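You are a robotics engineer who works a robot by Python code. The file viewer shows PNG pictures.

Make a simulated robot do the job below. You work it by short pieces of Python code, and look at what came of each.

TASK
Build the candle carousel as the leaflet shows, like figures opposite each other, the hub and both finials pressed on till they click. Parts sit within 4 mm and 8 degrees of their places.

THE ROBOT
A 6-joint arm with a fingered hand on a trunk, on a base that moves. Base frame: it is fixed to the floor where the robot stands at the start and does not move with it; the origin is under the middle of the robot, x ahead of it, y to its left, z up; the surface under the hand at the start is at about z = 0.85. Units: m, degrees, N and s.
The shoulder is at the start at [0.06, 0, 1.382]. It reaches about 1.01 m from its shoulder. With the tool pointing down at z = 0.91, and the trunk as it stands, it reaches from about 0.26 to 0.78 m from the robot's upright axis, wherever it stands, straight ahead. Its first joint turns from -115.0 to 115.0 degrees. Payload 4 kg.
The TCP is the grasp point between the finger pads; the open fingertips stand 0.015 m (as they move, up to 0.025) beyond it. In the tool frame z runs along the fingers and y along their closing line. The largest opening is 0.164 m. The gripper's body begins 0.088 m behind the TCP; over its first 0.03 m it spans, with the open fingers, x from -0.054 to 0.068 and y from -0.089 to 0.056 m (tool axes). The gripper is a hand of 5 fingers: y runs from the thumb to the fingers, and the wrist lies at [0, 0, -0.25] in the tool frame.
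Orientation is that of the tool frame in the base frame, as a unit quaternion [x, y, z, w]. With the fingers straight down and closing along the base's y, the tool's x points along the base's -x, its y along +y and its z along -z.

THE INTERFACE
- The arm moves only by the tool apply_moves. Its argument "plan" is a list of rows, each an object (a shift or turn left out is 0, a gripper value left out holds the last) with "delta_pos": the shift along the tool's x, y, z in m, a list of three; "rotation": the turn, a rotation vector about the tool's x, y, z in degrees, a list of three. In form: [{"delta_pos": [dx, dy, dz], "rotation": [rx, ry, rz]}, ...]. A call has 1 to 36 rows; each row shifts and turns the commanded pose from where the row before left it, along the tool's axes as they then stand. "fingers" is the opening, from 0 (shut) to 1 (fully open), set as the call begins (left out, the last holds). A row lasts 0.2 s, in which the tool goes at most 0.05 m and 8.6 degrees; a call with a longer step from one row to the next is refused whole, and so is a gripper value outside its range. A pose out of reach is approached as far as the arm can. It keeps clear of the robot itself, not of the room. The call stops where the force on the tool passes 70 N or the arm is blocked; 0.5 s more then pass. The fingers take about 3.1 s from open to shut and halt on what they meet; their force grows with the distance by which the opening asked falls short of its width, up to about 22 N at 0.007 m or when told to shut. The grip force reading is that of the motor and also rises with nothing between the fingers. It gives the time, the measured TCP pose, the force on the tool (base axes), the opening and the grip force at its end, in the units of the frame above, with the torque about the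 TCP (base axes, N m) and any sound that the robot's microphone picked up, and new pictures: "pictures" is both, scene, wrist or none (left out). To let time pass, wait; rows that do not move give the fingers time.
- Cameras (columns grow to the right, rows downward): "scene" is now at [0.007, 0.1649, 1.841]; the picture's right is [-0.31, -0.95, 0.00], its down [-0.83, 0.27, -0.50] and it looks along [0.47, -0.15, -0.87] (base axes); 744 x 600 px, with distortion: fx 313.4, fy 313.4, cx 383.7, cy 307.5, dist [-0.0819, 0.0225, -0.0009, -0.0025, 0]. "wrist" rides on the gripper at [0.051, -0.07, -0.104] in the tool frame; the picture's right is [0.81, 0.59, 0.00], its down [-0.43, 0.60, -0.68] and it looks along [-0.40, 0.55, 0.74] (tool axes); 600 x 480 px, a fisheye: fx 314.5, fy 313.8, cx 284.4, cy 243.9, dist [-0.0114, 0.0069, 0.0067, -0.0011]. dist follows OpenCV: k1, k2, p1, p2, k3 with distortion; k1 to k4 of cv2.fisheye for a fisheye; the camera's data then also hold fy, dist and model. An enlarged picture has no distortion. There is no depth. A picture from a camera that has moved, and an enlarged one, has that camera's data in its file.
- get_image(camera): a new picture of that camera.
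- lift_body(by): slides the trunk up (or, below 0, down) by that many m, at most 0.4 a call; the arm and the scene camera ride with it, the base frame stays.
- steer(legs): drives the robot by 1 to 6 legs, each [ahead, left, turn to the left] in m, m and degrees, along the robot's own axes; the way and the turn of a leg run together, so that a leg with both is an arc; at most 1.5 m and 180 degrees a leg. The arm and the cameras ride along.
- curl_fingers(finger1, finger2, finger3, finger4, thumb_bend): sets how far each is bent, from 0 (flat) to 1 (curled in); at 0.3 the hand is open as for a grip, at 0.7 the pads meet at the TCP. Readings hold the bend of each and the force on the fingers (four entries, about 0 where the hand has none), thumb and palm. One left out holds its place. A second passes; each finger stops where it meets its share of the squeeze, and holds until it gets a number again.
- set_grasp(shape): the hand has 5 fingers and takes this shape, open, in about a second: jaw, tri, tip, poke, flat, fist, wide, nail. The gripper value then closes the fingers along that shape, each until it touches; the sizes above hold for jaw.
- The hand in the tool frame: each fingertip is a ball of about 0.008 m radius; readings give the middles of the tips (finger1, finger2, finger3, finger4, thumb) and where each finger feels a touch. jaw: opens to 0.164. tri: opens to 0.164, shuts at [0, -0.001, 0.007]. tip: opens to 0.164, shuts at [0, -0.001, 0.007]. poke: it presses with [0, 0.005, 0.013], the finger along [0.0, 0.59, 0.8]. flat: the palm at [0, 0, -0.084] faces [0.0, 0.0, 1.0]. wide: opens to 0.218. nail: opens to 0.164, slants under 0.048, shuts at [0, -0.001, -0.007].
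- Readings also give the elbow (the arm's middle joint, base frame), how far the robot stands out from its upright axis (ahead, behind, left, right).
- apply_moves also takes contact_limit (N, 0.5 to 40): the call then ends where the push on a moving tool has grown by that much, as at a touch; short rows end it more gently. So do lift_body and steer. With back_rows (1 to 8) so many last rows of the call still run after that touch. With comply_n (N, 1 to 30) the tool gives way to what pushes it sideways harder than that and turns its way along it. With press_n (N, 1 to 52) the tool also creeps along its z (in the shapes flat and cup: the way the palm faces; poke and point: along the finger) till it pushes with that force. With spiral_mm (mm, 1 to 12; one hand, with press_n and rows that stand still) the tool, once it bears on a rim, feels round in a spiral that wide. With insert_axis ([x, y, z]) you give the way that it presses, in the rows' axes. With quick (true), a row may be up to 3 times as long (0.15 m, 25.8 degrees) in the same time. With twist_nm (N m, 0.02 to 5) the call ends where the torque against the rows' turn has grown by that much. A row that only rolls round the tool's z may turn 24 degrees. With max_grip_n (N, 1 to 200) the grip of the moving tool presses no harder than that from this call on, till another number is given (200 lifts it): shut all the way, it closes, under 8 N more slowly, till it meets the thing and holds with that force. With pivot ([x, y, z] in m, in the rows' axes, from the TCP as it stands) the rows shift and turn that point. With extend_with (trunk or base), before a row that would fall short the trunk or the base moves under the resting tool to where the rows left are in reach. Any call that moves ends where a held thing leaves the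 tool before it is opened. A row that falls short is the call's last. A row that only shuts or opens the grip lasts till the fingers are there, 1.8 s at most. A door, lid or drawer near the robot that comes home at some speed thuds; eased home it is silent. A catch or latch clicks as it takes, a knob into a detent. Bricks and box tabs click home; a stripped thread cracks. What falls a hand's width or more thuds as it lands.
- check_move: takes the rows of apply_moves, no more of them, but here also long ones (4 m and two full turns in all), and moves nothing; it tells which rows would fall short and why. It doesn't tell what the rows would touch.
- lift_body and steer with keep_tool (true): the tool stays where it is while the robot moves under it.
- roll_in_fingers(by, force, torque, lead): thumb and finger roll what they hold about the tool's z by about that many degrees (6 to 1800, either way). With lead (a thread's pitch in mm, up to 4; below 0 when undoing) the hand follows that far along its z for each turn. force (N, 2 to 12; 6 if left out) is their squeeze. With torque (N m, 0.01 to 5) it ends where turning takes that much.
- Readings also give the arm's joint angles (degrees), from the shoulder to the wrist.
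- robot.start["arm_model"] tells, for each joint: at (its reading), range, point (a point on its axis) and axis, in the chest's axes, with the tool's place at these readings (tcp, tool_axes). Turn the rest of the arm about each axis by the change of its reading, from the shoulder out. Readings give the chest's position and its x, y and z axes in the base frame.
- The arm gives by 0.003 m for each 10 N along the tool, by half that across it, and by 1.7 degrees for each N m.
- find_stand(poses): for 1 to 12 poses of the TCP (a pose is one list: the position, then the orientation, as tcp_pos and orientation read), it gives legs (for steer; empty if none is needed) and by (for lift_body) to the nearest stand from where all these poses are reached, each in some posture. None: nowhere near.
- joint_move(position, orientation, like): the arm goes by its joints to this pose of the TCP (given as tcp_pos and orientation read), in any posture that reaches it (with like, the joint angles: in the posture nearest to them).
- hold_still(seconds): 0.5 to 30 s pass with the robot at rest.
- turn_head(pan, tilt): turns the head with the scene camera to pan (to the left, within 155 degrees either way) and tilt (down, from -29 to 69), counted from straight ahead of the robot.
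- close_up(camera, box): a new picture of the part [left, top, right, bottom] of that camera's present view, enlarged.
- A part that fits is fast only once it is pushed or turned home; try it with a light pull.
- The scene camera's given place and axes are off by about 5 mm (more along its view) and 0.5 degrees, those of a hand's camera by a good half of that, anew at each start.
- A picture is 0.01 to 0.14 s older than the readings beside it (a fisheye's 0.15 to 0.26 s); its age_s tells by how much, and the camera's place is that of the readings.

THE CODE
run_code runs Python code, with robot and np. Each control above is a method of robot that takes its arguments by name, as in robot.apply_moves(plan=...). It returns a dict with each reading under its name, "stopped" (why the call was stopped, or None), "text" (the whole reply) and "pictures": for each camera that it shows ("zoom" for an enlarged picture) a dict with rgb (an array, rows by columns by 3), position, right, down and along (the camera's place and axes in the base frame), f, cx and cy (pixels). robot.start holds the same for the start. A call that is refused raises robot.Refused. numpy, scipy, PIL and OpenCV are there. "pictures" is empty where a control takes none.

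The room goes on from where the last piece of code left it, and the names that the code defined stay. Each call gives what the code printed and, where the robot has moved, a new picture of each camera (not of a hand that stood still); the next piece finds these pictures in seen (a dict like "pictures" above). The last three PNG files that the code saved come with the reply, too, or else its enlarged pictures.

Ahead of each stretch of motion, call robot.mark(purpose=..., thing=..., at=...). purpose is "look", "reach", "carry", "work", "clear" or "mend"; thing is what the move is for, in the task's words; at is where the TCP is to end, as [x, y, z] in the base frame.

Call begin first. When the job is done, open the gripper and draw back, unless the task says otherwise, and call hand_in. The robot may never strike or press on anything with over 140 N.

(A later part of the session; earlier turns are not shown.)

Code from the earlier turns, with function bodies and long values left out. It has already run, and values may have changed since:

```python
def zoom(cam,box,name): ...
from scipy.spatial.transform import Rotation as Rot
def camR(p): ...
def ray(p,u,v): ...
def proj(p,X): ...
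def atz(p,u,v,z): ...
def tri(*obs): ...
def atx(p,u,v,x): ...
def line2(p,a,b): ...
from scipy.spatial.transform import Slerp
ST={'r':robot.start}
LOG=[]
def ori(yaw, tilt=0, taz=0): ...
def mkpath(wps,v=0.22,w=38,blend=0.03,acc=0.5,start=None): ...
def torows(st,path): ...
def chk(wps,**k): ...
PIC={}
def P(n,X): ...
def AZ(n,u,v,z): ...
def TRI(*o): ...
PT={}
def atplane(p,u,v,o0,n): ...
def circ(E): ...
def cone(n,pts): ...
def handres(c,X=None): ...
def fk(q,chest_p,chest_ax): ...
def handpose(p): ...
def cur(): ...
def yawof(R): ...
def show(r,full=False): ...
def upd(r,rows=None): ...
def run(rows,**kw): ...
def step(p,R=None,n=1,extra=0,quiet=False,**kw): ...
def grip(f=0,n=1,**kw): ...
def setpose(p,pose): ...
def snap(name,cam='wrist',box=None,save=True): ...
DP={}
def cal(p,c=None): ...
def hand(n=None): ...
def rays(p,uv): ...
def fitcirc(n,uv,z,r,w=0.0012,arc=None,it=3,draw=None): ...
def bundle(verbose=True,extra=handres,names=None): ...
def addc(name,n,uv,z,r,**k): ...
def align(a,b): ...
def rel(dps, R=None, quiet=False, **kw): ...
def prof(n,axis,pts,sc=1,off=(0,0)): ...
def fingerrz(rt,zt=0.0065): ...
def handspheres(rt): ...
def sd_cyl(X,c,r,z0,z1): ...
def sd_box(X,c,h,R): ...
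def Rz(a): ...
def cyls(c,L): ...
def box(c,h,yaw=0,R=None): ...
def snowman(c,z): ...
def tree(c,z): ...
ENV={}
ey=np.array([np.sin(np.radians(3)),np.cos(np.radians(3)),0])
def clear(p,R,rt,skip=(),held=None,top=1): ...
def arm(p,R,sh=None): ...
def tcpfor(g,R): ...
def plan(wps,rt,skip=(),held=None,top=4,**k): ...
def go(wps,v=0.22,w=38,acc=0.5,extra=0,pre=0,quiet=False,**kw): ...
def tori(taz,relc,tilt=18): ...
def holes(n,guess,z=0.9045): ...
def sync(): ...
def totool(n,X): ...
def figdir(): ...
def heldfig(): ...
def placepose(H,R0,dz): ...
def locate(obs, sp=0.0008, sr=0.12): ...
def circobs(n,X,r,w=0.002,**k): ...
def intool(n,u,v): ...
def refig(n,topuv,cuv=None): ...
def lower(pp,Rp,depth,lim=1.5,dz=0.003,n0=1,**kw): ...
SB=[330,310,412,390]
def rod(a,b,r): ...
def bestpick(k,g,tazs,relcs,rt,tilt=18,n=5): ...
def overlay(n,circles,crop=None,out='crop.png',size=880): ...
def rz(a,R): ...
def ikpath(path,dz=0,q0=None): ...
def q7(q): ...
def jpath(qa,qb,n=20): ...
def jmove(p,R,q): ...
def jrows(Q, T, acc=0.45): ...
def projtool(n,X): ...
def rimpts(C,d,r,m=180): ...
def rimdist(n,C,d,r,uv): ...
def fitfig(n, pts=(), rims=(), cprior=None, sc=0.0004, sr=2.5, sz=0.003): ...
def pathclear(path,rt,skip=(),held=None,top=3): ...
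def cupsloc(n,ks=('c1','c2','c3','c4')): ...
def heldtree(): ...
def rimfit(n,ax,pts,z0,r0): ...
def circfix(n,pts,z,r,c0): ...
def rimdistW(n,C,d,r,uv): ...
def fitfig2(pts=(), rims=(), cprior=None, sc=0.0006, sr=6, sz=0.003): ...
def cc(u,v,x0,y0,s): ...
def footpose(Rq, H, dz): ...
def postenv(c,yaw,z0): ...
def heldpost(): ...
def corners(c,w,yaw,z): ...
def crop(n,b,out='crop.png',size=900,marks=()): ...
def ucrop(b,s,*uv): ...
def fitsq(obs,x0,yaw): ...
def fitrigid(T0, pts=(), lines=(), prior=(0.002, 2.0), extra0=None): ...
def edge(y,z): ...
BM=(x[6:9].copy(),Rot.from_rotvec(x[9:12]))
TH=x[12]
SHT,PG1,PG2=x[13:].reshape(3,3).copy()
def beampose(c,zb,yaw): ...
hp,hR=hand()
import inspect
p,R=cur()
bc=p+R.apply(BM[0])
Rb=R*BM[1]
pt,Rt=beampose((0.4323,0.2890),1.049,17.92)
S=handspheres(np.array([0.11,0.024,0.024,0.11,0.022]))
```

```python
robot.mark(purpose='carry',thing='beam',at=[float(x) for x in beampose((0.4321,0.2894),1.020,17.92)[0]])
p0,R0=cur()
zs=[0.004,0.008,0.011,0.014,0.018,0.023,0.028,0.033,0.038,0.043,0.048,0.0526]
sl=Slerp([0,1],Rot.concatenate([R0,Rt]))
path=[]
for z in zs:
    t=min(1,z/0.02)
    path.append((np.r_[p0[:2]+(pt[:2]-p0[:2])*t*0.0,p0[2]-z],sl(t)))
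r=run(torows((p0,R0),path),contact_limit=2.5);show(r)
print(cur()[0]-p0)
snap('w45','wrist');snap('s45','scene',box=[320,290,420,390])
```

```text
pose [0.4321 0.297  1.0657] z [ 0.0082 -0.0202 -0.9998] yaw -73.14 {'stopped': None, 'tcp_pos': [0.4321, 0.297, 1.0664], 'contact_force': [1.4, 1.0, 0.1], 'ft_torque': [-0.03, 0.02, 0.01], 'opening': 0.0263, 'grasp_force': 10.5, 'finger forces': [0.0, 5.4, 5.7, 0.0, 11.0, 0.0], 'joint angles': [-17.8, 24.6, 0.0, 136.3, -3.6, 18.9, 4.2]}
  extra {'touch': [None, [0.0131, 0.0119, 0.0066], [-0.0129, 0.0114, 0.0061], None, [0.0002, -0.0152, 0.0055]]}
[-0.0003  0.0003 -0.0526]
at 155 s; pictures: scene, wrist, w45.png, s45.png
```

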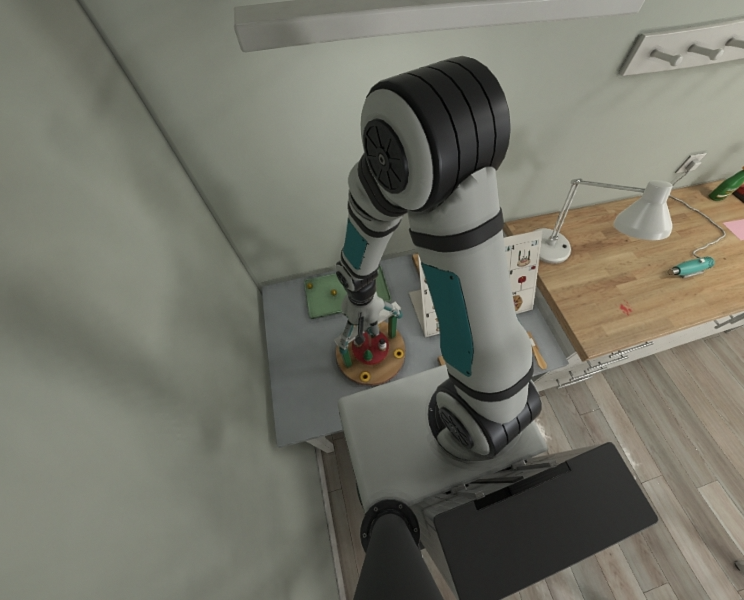

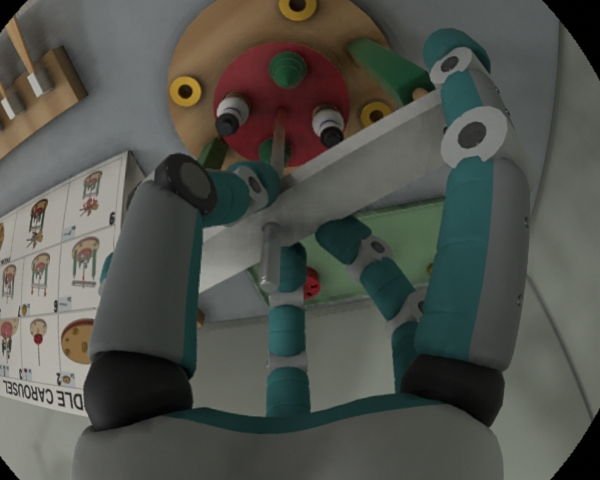

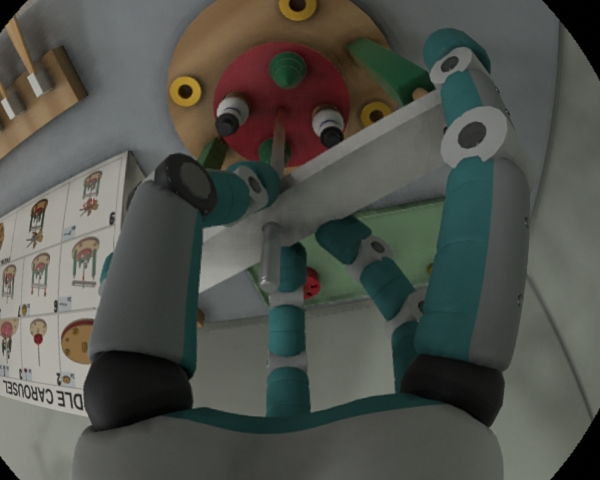

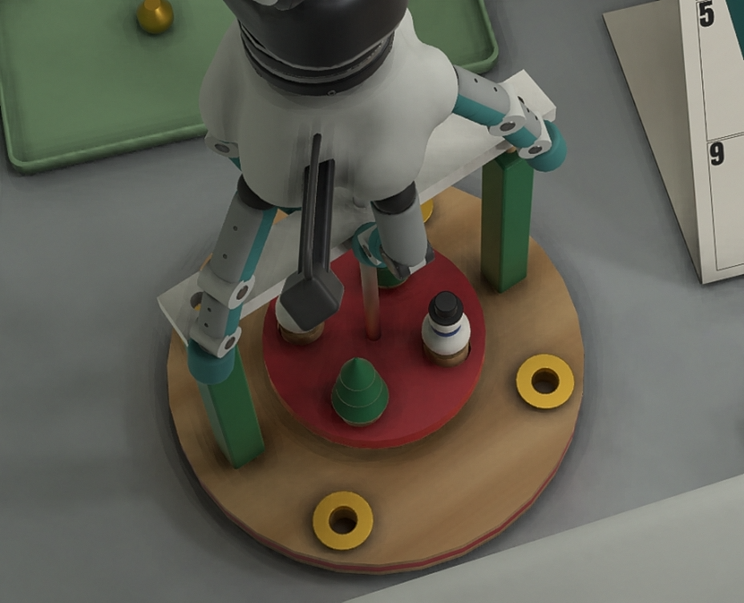

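```python
cupsloc('w45',('c3','c4'))
snap('s45l','scene',box=[334,328,358,348],save=False);snap('s45r','scene',box=[380,298,404,318],save=False)
hp,hR=hand('w45');print(hp)
bc=hp+hR.apply(BM[0]);Rb=hR*BM[1];ex=Rb.apply([1,0,0]);ey=Rb.apply([0,1,0]);ez=Rb.apply([0,0,1])
print(bc,bc+0.088*ex,bc-0.088*ex)
def outline(L=0.104,W=0.015):
    pts=[]
    for t in np.linspace(-1,1,80):
        for s in(-1,1):
            pts+= [bc+ex*L*t+ey*W*s]
    for t in np.linspace(-1,1,16):
        for s in(-1,1):
            pts+= [bc+ex*L*s+ey*W*t]
    for s in(-1,1):
        for a in np.arange(0,6.28,.3): pts.append(bc+ex*0.088*s+0.0045*(ex*np.cos(a)+ey*np.sin(a)))
    return np.array(pts)
crop('s45l',(0,0,744,600),out='a.png',size=900,marks=[(outline(),(255,0,0)),([PG2],(0,0,255))])
crop('s45r',(0,0,744,600),out='b.png',size=900,marks=[(outline(),(255,0,0)),([PG1],(0,0,255))])
crop('w45',(330,20,500,180),out='c.png',size=900,marks=[(outline(),(255,0,0)),([PG2],(0,0,255))])
```

```text
Traceback (most recent call last):
  File "code120", line 1, in <module>
    cupsloc('w45',('c3','c4'))
    ~~~~~~~^^^^^^^^^^^^^^^^^^^
  File "code69", line 9, in cupsloc
    locate(obs,sr=0.05)
    ~~~~~~^^^^^^^^^^^^^
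  File "code42", line 4, in locate
    key=(PIC[obs[0][0]]['cam'],PIC[obs[0][0]]['id'])
             ~~~^^^
IndexError: list index out of range
at 155 s; pictures: none, as the robot has not moved
```

```python
for k in('c1','c2','c3','c4'):
    print(k,P('w45',PT[k]),fitcirc('w45',P('w45',PT[k]),PT[k][2],.0074,w=0.0016,it=4),fitcirc('w45',P('w45',PT[k]),PT[k][2],.018,w=0.002,it=4))
overlay('w45',[(PT[k],0.0074,(255,0,0)) for k in('c1','c2','c3','c4')]+[(PT[k],0.018,(255,0,0)) for k in('c1','c2','c3','c4')],crop=(150,0,450,200))
```

```text
c1 [269.9512 182.159 ] (array([270.9253, 182.2943]), array([0.5159, 0.2481, 0.8762]), np.float64(0.00781745720083112), 0.20833333333333334) (array([270.154 , 183.1596]), array([0.5167, 0.2469, 0.8762]), np.float64(0.018592487300844403), 0.20833333333333331)
c2 [376.4938 117.532 ] (array([375.9111, 115.9102]), array([0.4733, 0.3736, 0.8754]), np.float64(0.006594494568470563), 0.3333333333333333) (array([375.8176, 116.4943]), array([0.4739, 0.3734, 0.8754]), np.float64(0.016373282426904334), 0.3472222222222222)
c3 [296.8713   4.169 ] (array([296.9982,   3.6689]), array([0.3477, 0.3331, 0.8765]), np.float64(0.006950209978874311), 0.4166666666666667) (array([297.1488,   3.6322]), array([0.3478, 0.3332, 0.8765]), np.float64(0.015465676323129946), 0.3888888888888889)
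c4 [184.3726  92.524 ] (array([184.8448,  91.0534]), array([0.3876, 0.2075, 0.8765]), np.float64(0.007216322113356418), 0.513888888888889) (array([184.9484,  91.141 ]), array([0.3877, 0.2076, 0.8765]), np.float64(0.015524640222741795), 0.47222222222222227)
at 155 s; pictures: crop.png
```

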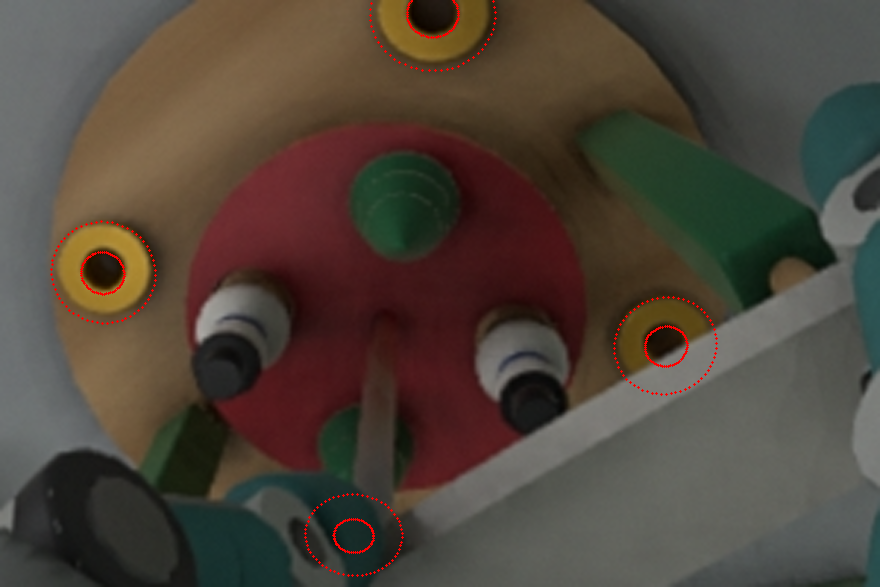

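```python
snap('w45z','wrist',box=[150,0,440,200],save=False)
obs=[]
for k in('c3','c4'):
    obs.append(circobs('w45z',PT[k],0.0074,w=0.0018))
locate(obs,sr=0.05)
snap('s45l','scene',box=[334,328,358,348],save=False);snap('s45r','scene',box=[380,294,404,314],save=False)
snap('w45r','wrist',box=[340,20,500,150],save=False)
hp,hR=hand('w45');print(hp)
bc=hp+hR.apply(BM[0]);Rb=hR*BM[1];ex=Rb.apply([1,0,0]);ey=Rb.apply([0,1,0]);ez=Rb.apply([0,0,1])
print(bc,bc+0.088*ex,bc-0.088*ex)
def outline(L=0.104,W=0.015):
    pts=[]
    for t in np.linspace(-1,1,160):
        for s in(-1,1):
            pts+= [bc+ex*L*t+ey*W*s,bc+ex*L*t+ey*W*s+ez*TH]
    for t in np.linspace(-1,1,16):
        for s in(-1,1):
            pts+= [bc+ex*L*s+ey*W*t]
    for s in(-1,1):
        for a in np.arange(0,6.28,.3): pts.append(bc+ex*0.088*s+0.0045*(ex*np.cos(a)+ey*np.sin(a)))
    return np.array(pts)
H,W=PIC['s45l']['rgb'].shape[:2]
crop('s45l',(0,0,W,H),out='a.png',size=800,marks=[(outline(),(255,0,0)),([PG2],(0,0,255))])
crop('s45r',(0,0,W,H),out='b.png',size=800,marks=[(outline(),(255,0,0)),([PG1],(0,0,255))])
H,W=PIC['w45r']['rgb'].shape[:2]
crop('w45r',(0,0,W,H),out='c.png',size=800,marks=[(outline(),(255,0,0)),([PG2],(0,0,255))])
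```

```text
w45z [297.4 143. ] [0.3478 0.3336 0.8765] 7.39 0.79
   w45z [108.3 335.2] [0.3882 0.2076 0.8765] 7.45 0.68
locate ('wrist', 73) [ 0.38 -0.69  0.73] [-0.02 -0.01  0.  ] res mm [0.06 0.11]
[0.4325 0.2962 1.0665]
[0.4325 0.2883 1.0628] [0.4055 0.372  1.0626] [0.4596 0.2045 1.0631]
at 155 s; pictures: a.png, b.png, c.png
```

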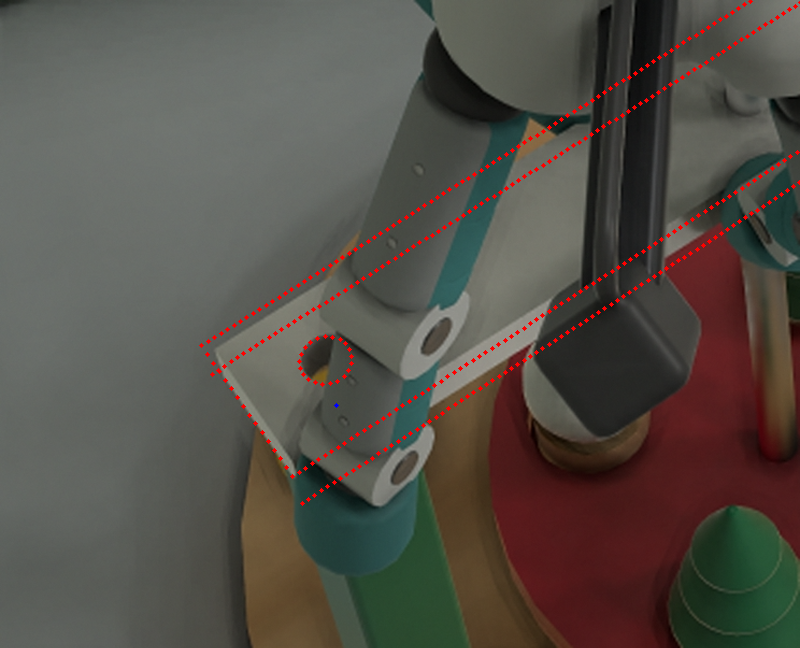

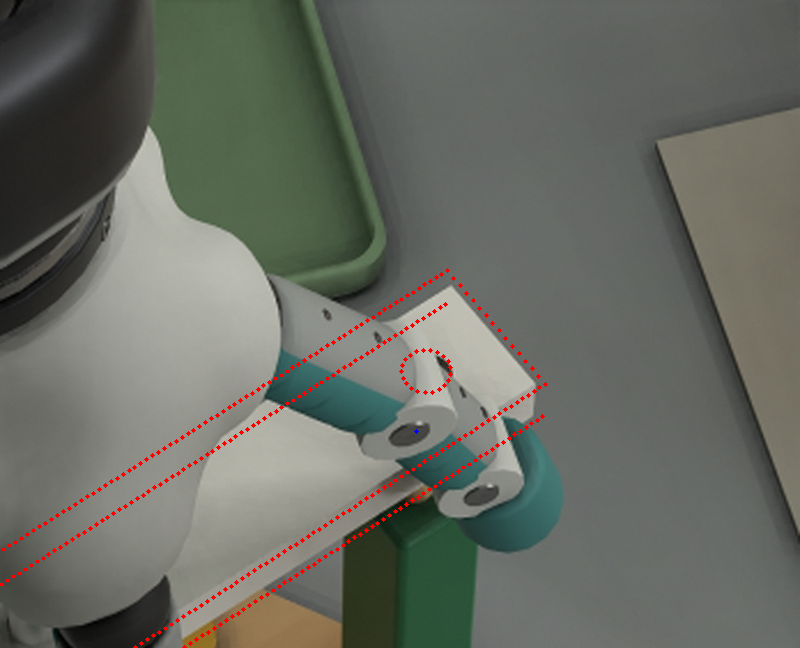

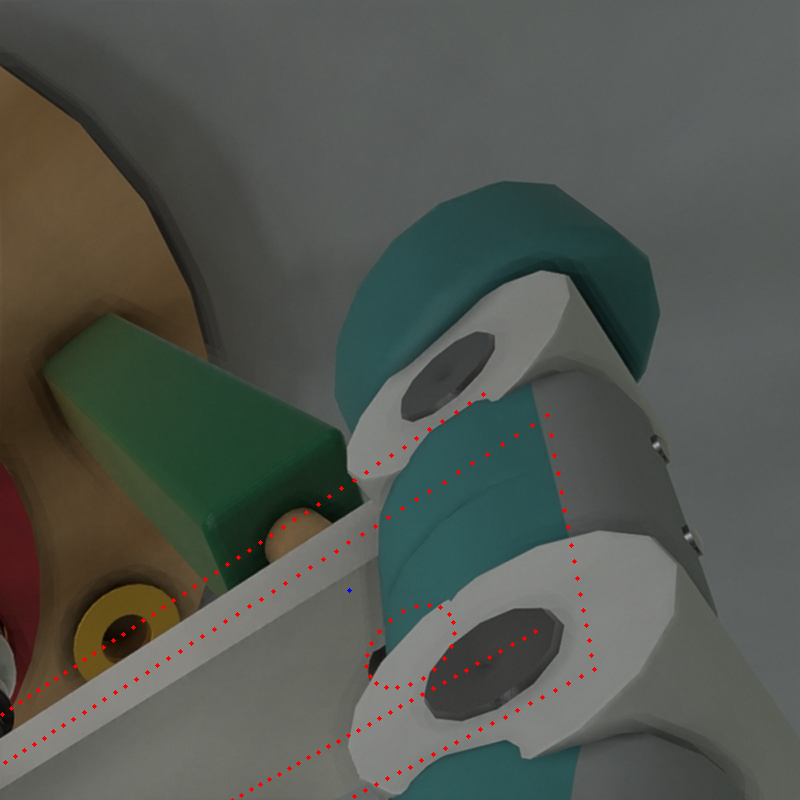

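```python
s=800/744
def A(n,u,v,z):return AZ(n,(u+.5)/s-.5,(v+.5)/s-.5,z)
fl=A('s45l',216,352,1.0628);fr=A('s45r',452,287,1.0628);nr=A('s45r',536,385,1.0628)
print(fl,fr,nr,np.linalg.norm(fl-fr),np.linalg.norm(fr-nr))
d=fl-fr;print('az',np.degrees(np.arctan2(d[1],d[0])))
c=(fl+nr)/2;print('centre',c)
print('hole l',A('s45l',327,361,1.0628),'pegs az',np.degrees(np.arctan2(*(np.array(PG2)-np.array(PG1))[1::-1])))
snap('s45c','scene',box=SB,save=False)
for k in('c3','c4'):circobs('s45c',PT[k],0.0074,w=0.0025)
```

```text
[0.4127 0.3897 1.0628] [0.4752 0.1941 1.0628] [0.4507 0.1863 1.0628] 0.2053236043210709 0.025759754173168063
az 107.72861994448398
centre [0.4317 0.288  1.0628]
hole l [0.4051 0.3718 1.0628] pegs az 107.91624050495444
   s45c [327.9 500.4] [0.3483 0.3327 0.8765] 7.6 0.9
   s45c [580.5 326.2] [0.389  0.2064 0.8765] 7.6 0.88
at 155 s; pictures: 366_zoom.png
```

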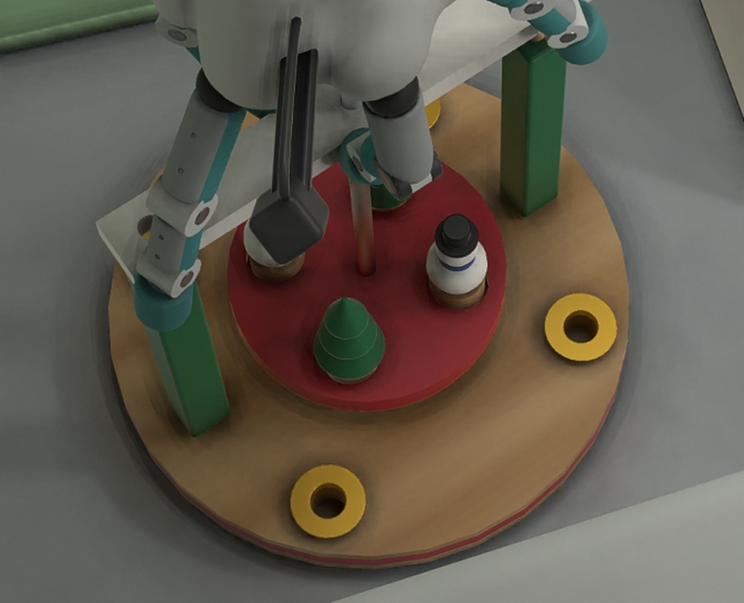

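```python
sync();p0,R0=cur()
r=lower(p0+[0,0.0012,-0.004],Rot.from_euler('z',0.1,degrees=True)*R0,0.043,lim=2.5,dz=0.0035)
print(cur()[0]+cur()[1].apply(BM[0]))
snap('s46','scene',box=SB)
```

```text
pose [0.4322 0.2987 1.0378] z [ 0.0092 -0.02   -0.9998] yaw -73.13 {'stopped': "stopped in row 10: the force on the tool changed by as much as was asked; the commanded pose now lies on the row's line, as far along as the tool got", 'tcp_pos': [0.432, 0.2982, 1.0368], 'contact_force': [-0.3, 0.6, 0.9], 'ft_torque': [-0.02, 0.01, -0.02], 'opening': 0.0265, 'grasp_force': 9.5, 'finger forces': [0.0, 5.9, 6.0, 0.1, 12.0, 0.0], 'joint angles': [-18.1, 29.8, 0.0, 135.2, -4.5, 14.8, 5.5]}
  extra {'touch': [None, [0.0125, 0.0112, 0.0055], [-0.0129, 0.0122, 0.0059], None, [-0.0004, -0.0153, 0.0063]], 'stopped in row 10': "the force on the tool changed by as much as was asked; the commanded pose now lies on the row's line, as far along as the tool got"}
  sank mm [ -0.3592   1.3029 -24.7196]
[0.4322 0.2908 1.0341]
at 158 s; pictures: scene, wrist, s46.png
```

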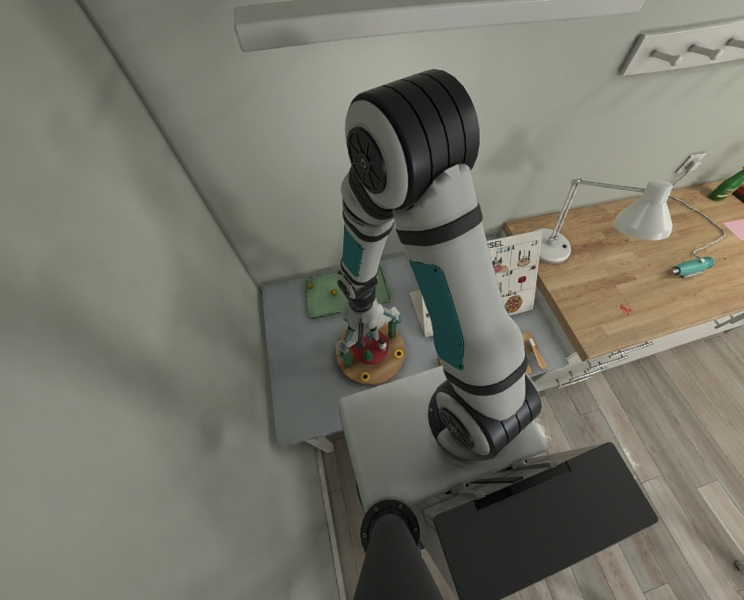

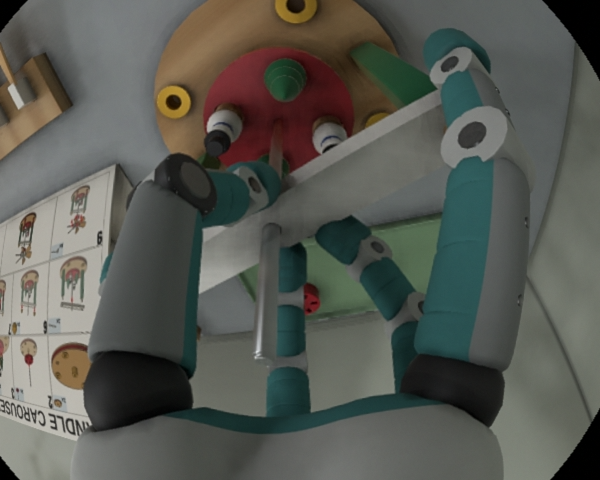

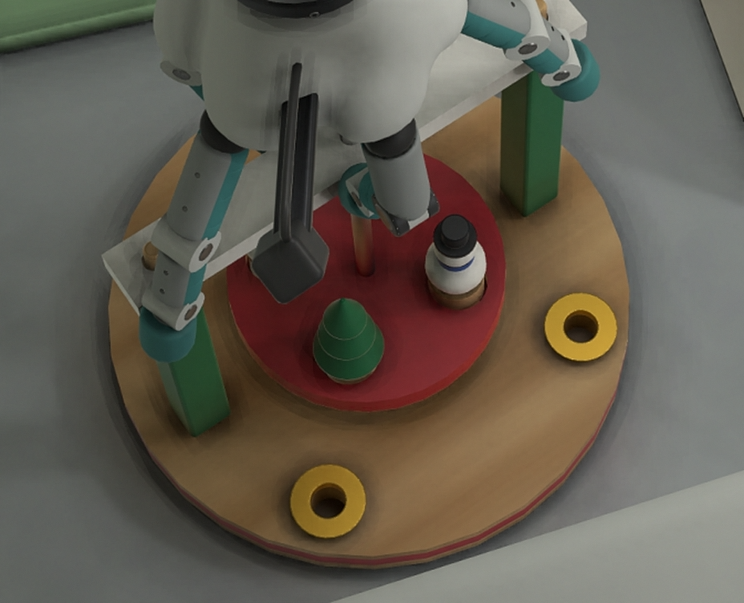

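```python
snap('s46l','scene',box=[334,332,358,352]);snap('s46r','scene',box=[378,300,402,320])
r=robot.hold_still(seconds=0.5) if False else None
```

```text
at 158 s; pictures: s46l.png, s46r.png
```

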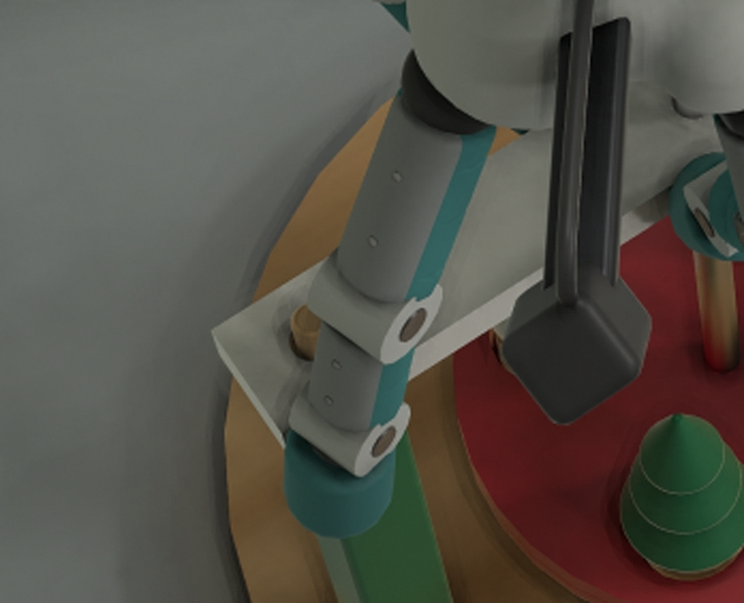

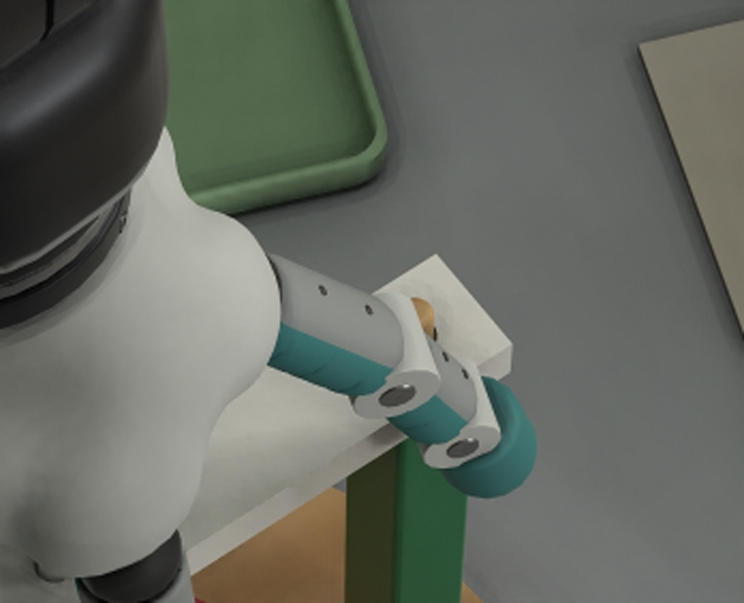

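```python
u=P('s46',PT['fin1top']) if 'fin1top' in PT else None
print([k for k in PT])
snap('sfull','scene',save=False)
f1=np.array([0.7527,0.4334,0.874]);f2=np.array([0.6957,0.3535,0.874])
for nm,X in(('sf1',f1),('sf2',f2)):
    u=P('sfull',X);print(u);snap(nm,'scene',box=[u[0]-12,u[1]-9,u[0]+13,u[1]+11])
print(list(ENV.keys()))
```

```text
['postL', 'postR', 'holeA', 'holeB', 'shaft', 'c1', 'c2', 'c3', 'c4', 's1', 's2', 'ctr', 'leafTL', 'leafBL', 'tabFL', 'tabBL', 'beamh1', 'rackBL', 'holeC', 'holeD', 'beamh2', 'beamh3', 'hubball', 'tree2', 'tree1', 'snow2', 'snow1', 'fin2', 'pC', 'pB', 'pD', 'pA', 'qC', 'qB', 'qD', 'qA', 'rC', 'rB', 'rD', 'rA', 'fin2top', 'cand1', 'cand2', 'cand3', 'cand4', 'fin1top', 'bc1', 'bc2', 'bc3', 'bc4']
[309.0338 283.9599]
[333.3919 290.5718]
['table', 'wall', 'wallL', 'sill', 'leaflet', 'leafback', 'trayrim0', 'trayrim1', 'trayrim2', 'trayrim3', 'fin1', 'fin2', 'hub', 'base', 'platform', 'shaft', 'figA', 'figC', 'figB', 'figD', 'cand1', 'cand2', 'cand3', 'cand4', 'stand', 'post2', 'post1']
at 158 s; pictures: sf1.png, sf2.png
```

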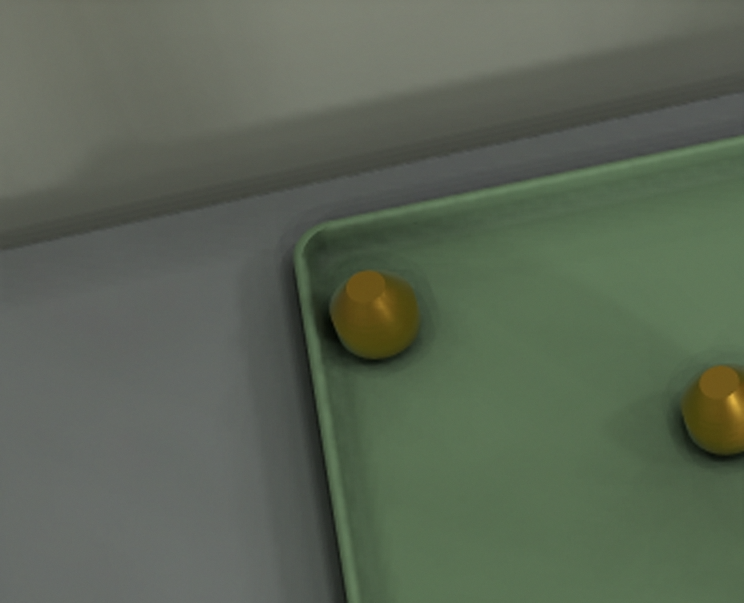

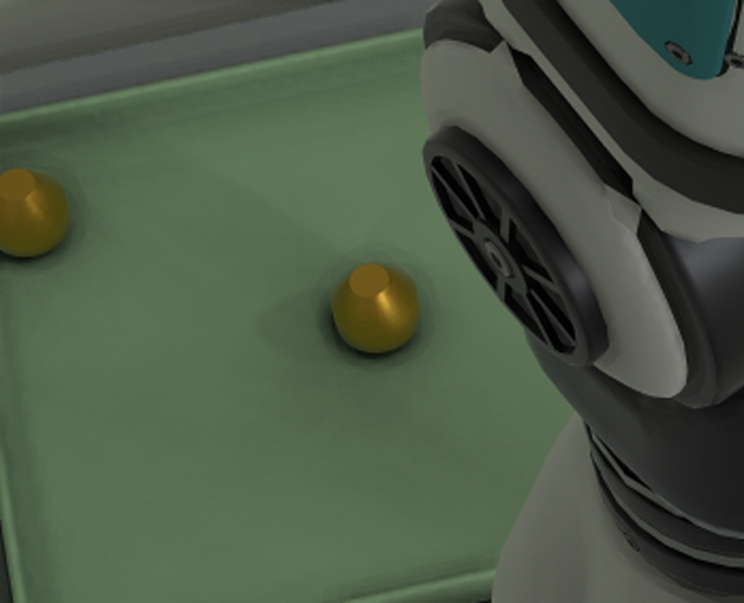

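```python
print(AZ('sf1',366,287,0.874),AZ('sf2',369,280,0.874))
print('rim left',[AZ('sf1',u,v,0.866) for u,v in[(301,275),(318,385),(352,595)]])
print('rim back',[AZ('sf1',u,v,0.866) for u,v in[(335,224),(500,190),(735,143)]])
prof('sf1',AZ('sf1',366,287,0.874),{'sil':[(329,312),(421,318),(376,360),(347,285),(385,288)]})
print(PT['fin2top'],PT['fin1top'])
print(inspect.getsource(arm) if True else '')
```

```text
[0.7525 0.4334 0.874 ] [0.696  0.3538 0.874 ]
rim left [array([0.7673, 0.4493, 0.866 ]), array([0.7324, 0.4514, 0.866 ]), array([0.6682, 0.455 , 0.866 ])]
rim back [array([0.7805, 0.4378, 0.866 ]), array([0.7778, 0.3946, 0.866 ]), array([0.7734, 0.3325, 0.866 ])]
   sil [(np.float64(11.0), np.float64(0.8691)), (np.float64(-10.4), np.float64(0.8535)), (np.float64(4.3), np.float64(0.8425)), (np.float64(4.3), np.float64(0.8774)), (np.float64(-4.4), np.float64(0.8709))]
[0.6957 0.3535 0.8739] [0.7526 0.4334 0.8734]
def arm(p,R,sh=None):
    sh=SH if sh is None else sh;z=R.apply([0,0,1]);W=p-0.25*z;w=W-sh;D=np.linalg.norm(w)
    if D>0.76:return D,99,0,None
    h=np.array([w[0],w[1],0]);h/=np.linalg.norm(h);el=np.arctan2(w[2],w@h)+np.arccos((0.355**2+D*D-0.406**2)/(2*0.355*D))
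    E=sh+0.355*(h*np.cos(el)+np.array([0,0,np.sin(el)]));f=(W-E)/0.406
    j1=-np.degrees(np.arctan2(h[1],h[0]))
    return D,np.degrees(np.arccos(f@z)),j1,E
at 158 s; pictures: none, as the robot has not moved
```

```python
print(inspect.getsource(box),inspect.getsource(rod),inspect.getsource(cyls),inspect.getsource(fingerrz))
def obox(c,az,hx,hy,z0,z1):
    c=np.array(c[:2]);a=np.radians(az);e=np.array([[np.cos(a),np.sin(a)],[-np.sin(a),np.cos(a)]])
    def f(X):
        q=np.c_[np.abs((X[:,:2]-c)@e.T)-[hx,hy],np.abs(X[:,2]-(z0+z1)/2)-(z1-z0)/2]
        return np.linalg.norm(np.maximum(q,0),axis=1)+np.minimum(q.max(1),0)
    return f
ENV['beam']=obox((0.4321,0.2894),107.9,0.103,0.013,1.020,1.033)
p0,R0=cur()
F2=np.array([0.6959,0.3537,0.874])
RT=np.array([0.113,0.0326,0.0326,0.113,0.0326])
wps=[(p0+[0,0,0.095],R0,0.12),(np.r_[0.56,0.325,1.115],ori(-90)),(np.r_[F2[:2],0.97],ori(-111)),(np.r_[F2[:2],0.905],ori(-111),0.12)]
plan(wps,RT,top=6)
print(ST['r']['fingertips'])
```

```text
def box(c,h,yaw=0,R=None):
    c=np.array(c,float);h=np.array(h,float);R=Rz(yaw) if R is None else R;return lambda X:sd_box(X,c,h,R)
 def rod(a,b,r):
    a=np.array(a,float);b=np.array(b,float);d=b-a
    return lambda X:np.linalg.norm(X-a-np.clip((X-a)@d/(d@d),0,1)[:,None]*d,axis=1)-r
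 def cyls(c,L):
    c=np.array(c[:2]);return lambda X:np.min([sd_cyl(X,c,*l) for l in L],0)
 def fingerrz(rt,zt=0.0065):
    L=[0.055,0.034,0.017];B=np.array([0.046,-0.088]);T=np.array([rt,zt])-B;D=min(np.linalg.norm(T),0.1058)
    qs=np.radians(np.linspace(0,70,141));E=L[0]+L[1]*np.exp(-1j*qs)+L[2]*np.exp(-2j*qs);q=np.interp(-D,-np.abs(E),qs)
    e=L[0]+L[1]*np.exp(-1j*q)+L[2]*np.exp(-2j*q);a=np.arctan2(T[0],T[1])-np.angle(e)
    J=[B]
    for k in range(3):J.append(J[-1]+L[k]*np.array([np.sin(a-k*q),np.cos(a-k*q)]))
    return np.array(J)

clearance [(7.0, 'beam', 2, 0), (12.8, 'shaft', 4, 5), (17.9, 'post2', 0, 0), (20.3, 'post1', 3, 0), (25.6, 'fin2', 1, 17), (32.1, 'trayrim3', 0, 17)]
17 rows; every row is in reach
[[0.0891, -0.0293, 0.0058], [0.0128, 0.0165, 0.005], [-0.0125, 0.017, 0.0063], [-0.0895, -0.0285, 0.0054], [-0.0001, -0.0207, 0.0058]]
at 158 s; pictures: scene, wrist
```

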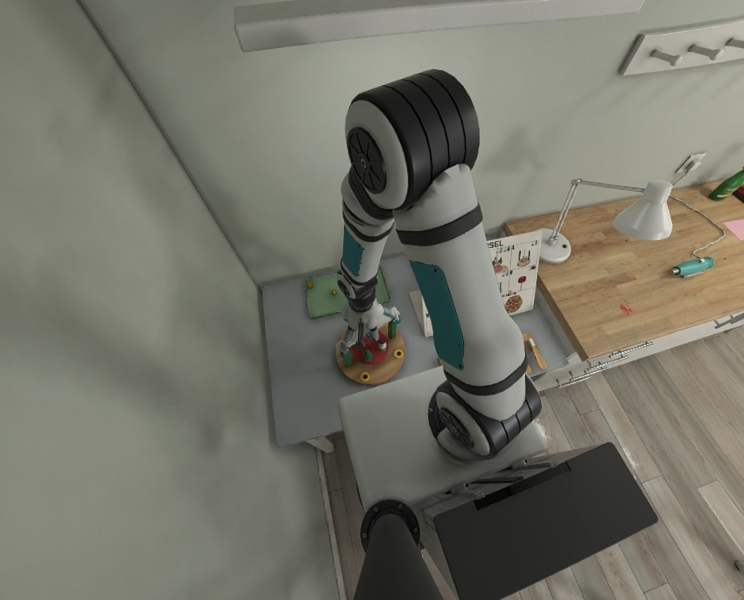

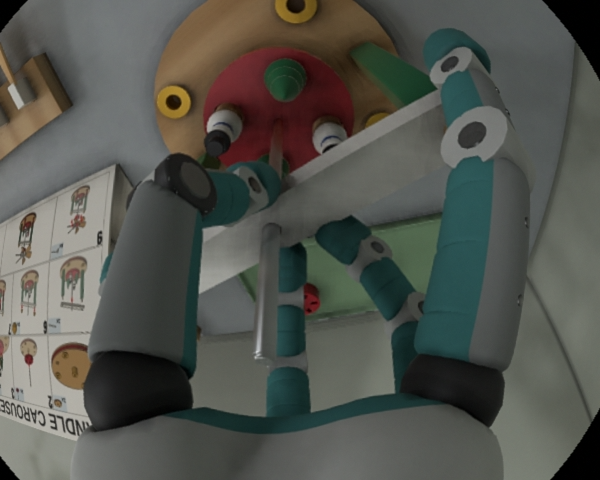

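```python
last=None
for i,l in enumerate(LOG):
    t=l.get('touch')
    if t and sum(x is not None for x in t)>=3:
        tips=np.array(l['fingertips']);o=round(l['opening'],3)
        if last is not None and abs(o-last)<0.002: continue
        last=o
        print(i,'t',round(l.get('time',0),1),'open',l['opening'],'gf',l['grasp_force'],'rt',np.round(np.linalg.norm(tips[:,:2],axis=1)*1000,1),'touch r',[None if x is None else round(float(np.hypot(x[0],x[1]))*1000,1) for x in t],'d',[None if x is None else round(float(np.linalg.norm(np.array(x)-tp))*1000,1) for x,tp in zip(t,tips)],'dz',[None if x is None else round((x[2]-tp[2])*1000,1) for x,tp in zip(t,tips)])
```

```text
3 t 0 open 0.0013 gf 13.6 rt [ 8.2  8.3  8.9 10.2  9.2] touch r [4.3, 3.9, 3.4, 3.6, 4.1] d [4.0, 4.4, 5.5, 6.7, 5.3] dz [np.float64(0.6), np.float64(0.3), np.float64(0.6), np.float64(-0.4), np.float64(1.3)]
9 t 0 open 0.0186 gf 5.0 rt [18.1 18.3 18.8 18.6 18. ] touch r [11.7, 13.4, 13.0, 12.8, 12.7] d [6.8, 5.5, 5.9, 5.8, 5.4] dz [np.float64(-2.1), np.float64(2.5), np.float64(-1.1), np.float64(0.3), np.float64(-0.5)]
23 t 0 open 0.0096 gf 4.7 rt [13.6 16.3 15.6 15.4 12.9] touch r [8.3, 9.2, 10.1, 11.7, 7.6] d [5.4, 7.2, 5.7, 5.6, 5.6] dz [np.float64(0.7), np.float64(0.4), np.float64(-1.3), np.float64(4.2), np.float64(1.6)]
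28 t 0 open 0.0116 gf 5.0 rt [15.3 17.3 14.6 14.5 14.4] touch r [8.6, 12.3, 9.5, 8.9, 8.2] d [7.4, 6.8, 5.2, 5.8, 6.3] dz [np.float64(2.3), np.float64(4.7), np.float64(1.0), np.float64(-0.5), np.float64(-0.7)]
33 t 0 open 0.0098 gf 4.6 rt [13.9 15.4 13.7 11.8 12.8] touch r [9.8, 9.7, 8.5, 8.1, 7.1] d [4.7, 6.1, 5.6, 4.6, 5.8] dz [np.float64(-0.1), np.float64(1.5), np.float64(2.0), np.float64(-1.5), np.float64(-1.2)]
36 t 0 open 0.02 gf 10.0 rt [16.4 14.6 15.8 15.8 17.2] touch r [10.8, 10.8, 10.1, 10.6, 12.4] d [6.0, 4.9, 6.0, 5.5, 4.8] dz [np.float64(-0.2), np.float64(0.7), np.float64(-0.2), np.float64(0.6), np.float64(0.3)]
41 t 0 open 0.0175 gf 10.3 rt [14.8 14.7 14.7 17.2 17.8] touch r [10.8, 10.3, 11.2, 12.9, 12.7] d [4.3, 5.1, 4.8, 5.0, 5.1] dz [np.float64(0.6), np.float64(0.4), np.float64(0.7), np.float64(0.5), np.float64(-0.3)]
49 t 0 open 0.0267 gf 10.8 rt [110.4  20.8  20.  110.7  18.7] touch r [None, 15.8, 15.8, None, 15.6] d [None, 5.6, 5.0, None, 3.5] dz [None, np.float64(0.6), np.float64(0.1), None, np.float64(1.2)]
at 158 s; pictures: none, as the robot has not moved
```

```python
robot.mark(purpose='clear',thing='beam',at=[0.425,0.295,1.13])
r=upd(robot.set_grasp(shape='jaw'));show(r);print(r['fingertips'])
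snap('s47','scene',box=[326,296,408,376])
p0,R0=cur();th=R0.apply([0,-1,0])
wps=[(p0+th*0.008+[0,0,0.03],R0,0.12),(p0+th*0.004+[0,0,0.095],R0,0.15),(np.r_[0.56,0.325,1.115],ori(-85)),(np.r_[F2[:2],0.97],ori(-95)),(np.r_[F2[:2],0.905],ori(-95),0.12)]
plan(wps,0.09,top=6);plan(wps,0.06,top=6);plan(wps,0.03,top=6)
```

```text
pose [0.4321 0.2986 1.0376] z [ 0.0092 -0.02   -0.9998] yaw -73.13 {'stopped': None, 'tcp_pos': [0.4319, 0.2981, 1.0367], 'contact_force': [0.6, 0.9, 0.5], 'ft_torque': [0.0, -0.01, 0.01], 'opening': 0.155, 'grasp_force': 0.1, 'finger forces': [0.0, 0.0, 0.0, 0.0, 0.0, 0.0], 'joint angles': [-18.1, 29.8, 0.0, 135.2, -4.5, 14.8, 5.5]}
[[0.0863, -0.0287, 0.0062], [0.0489, 0.0658, 0.0097], [-0.0494, 0.0667, 0.0089], [-0.0864, -0.0278, 0.0063], [0.0003, -0.0865, 0.0085]]
clearance [(1.4, 'beam', 0, 0), (7.3, 'post2', 0, 0), (11.6, 'shaft', 4, 7), (13.2, 'post1', 3, 0), (23.5, 'trayrim2', 4, 17), (23.9, 'trayrim0', 1, 17)]
17 rows; every row is in reach
clearance [(-7.3, 'beam', 0, 0), (7.7, 'post2', 0, 0), (11.9, 'shaft', 4, 6), (21.5, 'post1', 3, 0), (33.3, 'trayrim2', 4, 17), (35.1, 'trayrim0', 1, 17)]
17 rows; every row is in reach
clearance [(-11.5, 'beam', 0, 0), (7.3, 'shaft', 3, 0), (21.8, 'post2', 0, 0), (23.7, 'fin2', 2, 17), (35.5, 'table', 0, 17), (37.7, 'post1', 3, 0)]
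17 rows; every row is in reach
at 159 s; pictures: scene, wrist, s47.png
```

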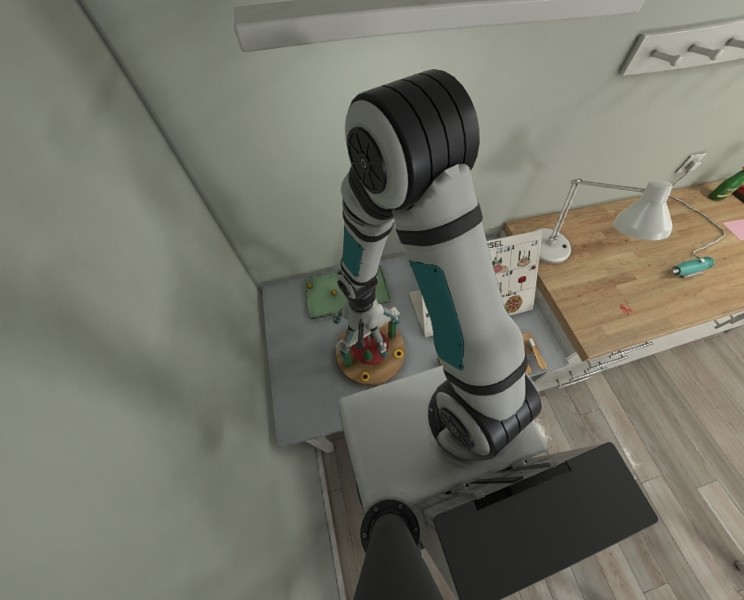

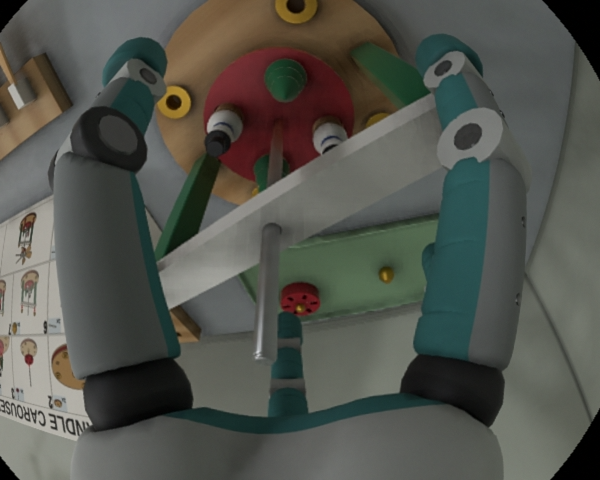

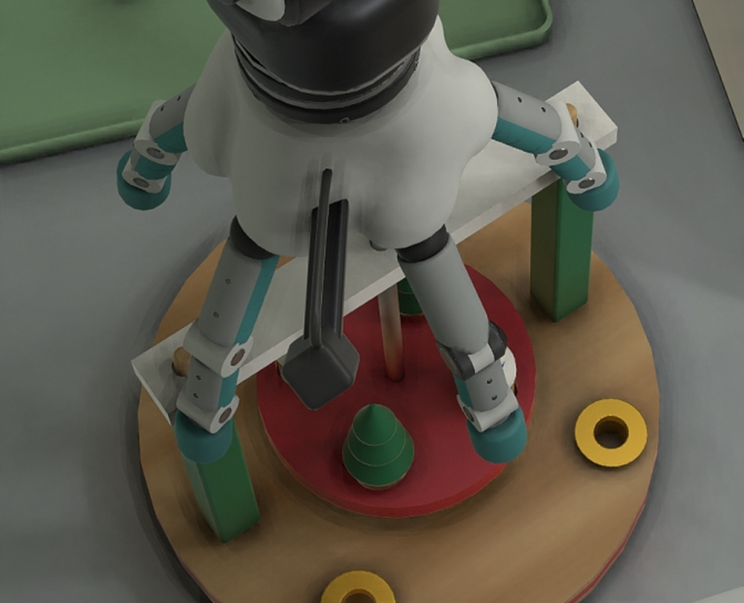

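```python
p0,R0=cur()
go([(p0+th*0.006+[0,0,0.03],R0,0.12),(p0+th*0.002+[0,0,0.095],R0,0.18)],acc=0.4)
robot.mark(purpose='reach',thing='finial',at=[float(F2[0]),float(F2[1]),0.8745])
wps=[(np.r_[0.56,0.325,1.115],ori(-85)),(np.r_[F2[:2],0.97],ori(-95)),(np.r_[F2[:2],0.903],ori(-95),0.12)]
plan(wps,0.08);plan(wps,0.03)
go(wps,fingers=0.24)
snap('w48','wrist')
```

```text
pose [0.4304 0.2988 1.1326] z [ 0.0027 -0.0174 -0.9998] yaw -73.05 {'stopped': None, 'tcp_pos': [0.4313, 0.2994, 1.1327], 'contact_force': [0.7, -0.2, 0.3], 'ft_torque': [0.01, 0.03, 0.02], 'opening': 0.1635, 'grasp_force': 0.1, 'finger forces': [0.0, 0.0, 0.1, 0.0, 0.0, 0.0], 'joint angles': [-17.9, 13.3, 0.0, 137.2, -1.8, 29.6, 2.5]}
  err mm [0.1983 0.717  0.0157] deg [0.1496 0.3702 0.0718]
clearance [(10.9, 'shaft', 4, 3), (22.3, 'trayrim2', 4, 14), (24.4, 'trayrim0', 1, 14), (26.9, 'trayrim3', 0, 14)]
14 rows; every row is in reach
clearance [(17.2, 'shaft', 4, 2), (22.3, 'fin2', 2, 14), (33.5, 'table', 0, 14), (47.5, 'trayrim2', 4, 14)]
14 rows; every row is in reach
pose [0.6959 0.3525 0.9046] z [ 0.0044 -0.004  -1.    ] yaw -94.94 {'stopped': None, 'tcp_pos': [0.6961, 0.3518, 0.9037], 'contact_force': [0.1, 0.2, -0.6], 'ft_torque': [-0.02, 0.0, 0.01], 'opening': 0.0387, 'grasp_force': 0.0, 'finger forces': [0.0, 0.0, 0.0, 0.0, 0.1, 0.0], 'joint angles': [-14.9, 71.3, 0.0, 72.0, -0.3, 36.3, 20.0]}
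  err mm [ 0.0479 -1.1672  1.5944] deg [-0.2311 -0.2496  0.0574]
at 164 s; pictures: scene, wrist, w48.png
```

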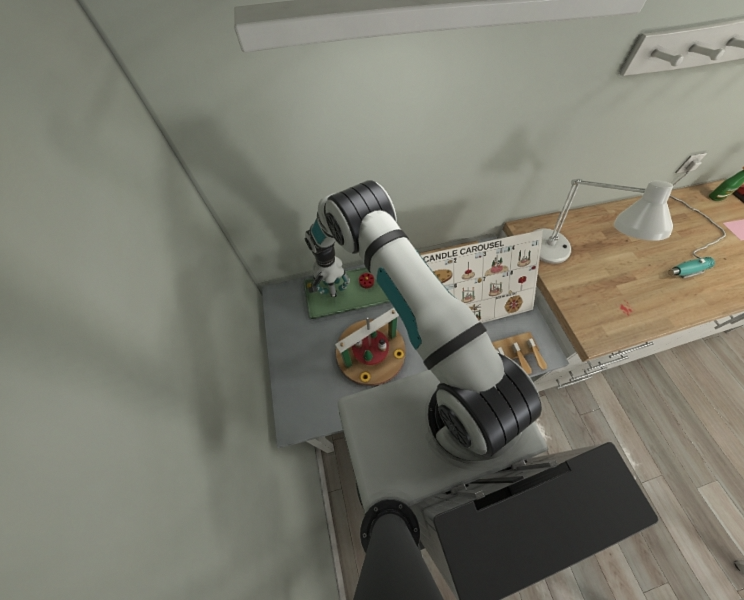

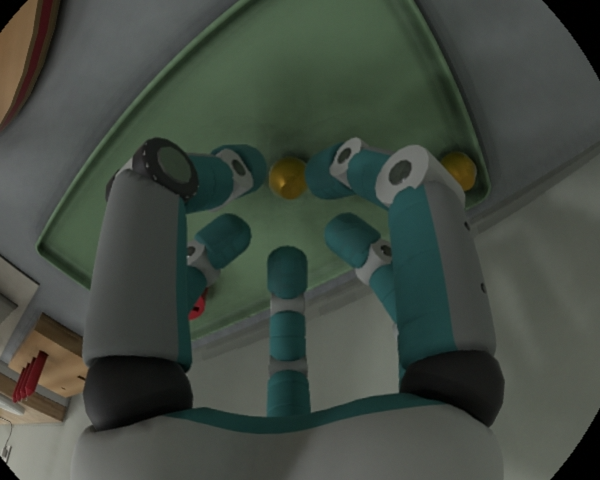

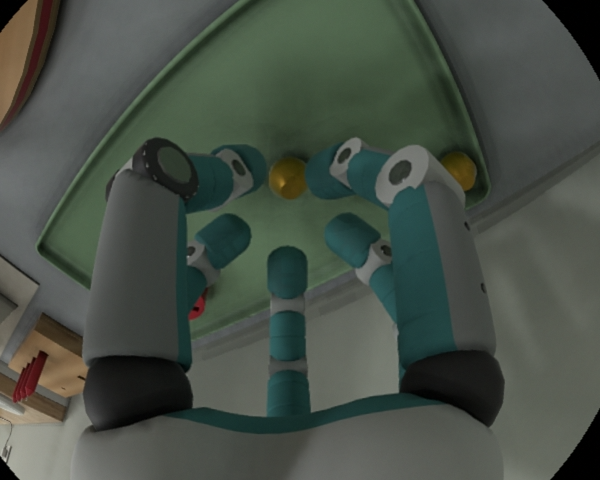

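```python
snap('w48z','wrist',box=[248,145,328,210]);snap('s48','scene',box=[328,302,404,366]);snap('w48f','wrist',box=[420,130,520,220])
print(circobs('w48z',F2,0.0046,w=0.002))
```

```text
w48z [315.8 412.2] [0.6971 0.3532 0.874 ] 5.04 0.97
('w48z', array([0.6959, 0.3537, 0.874 ]), np.float64(315.8183277842259), np.float64(412.23870705188517))
at 164 s; pictures: w48z.png, s48.png, w48f.png
```

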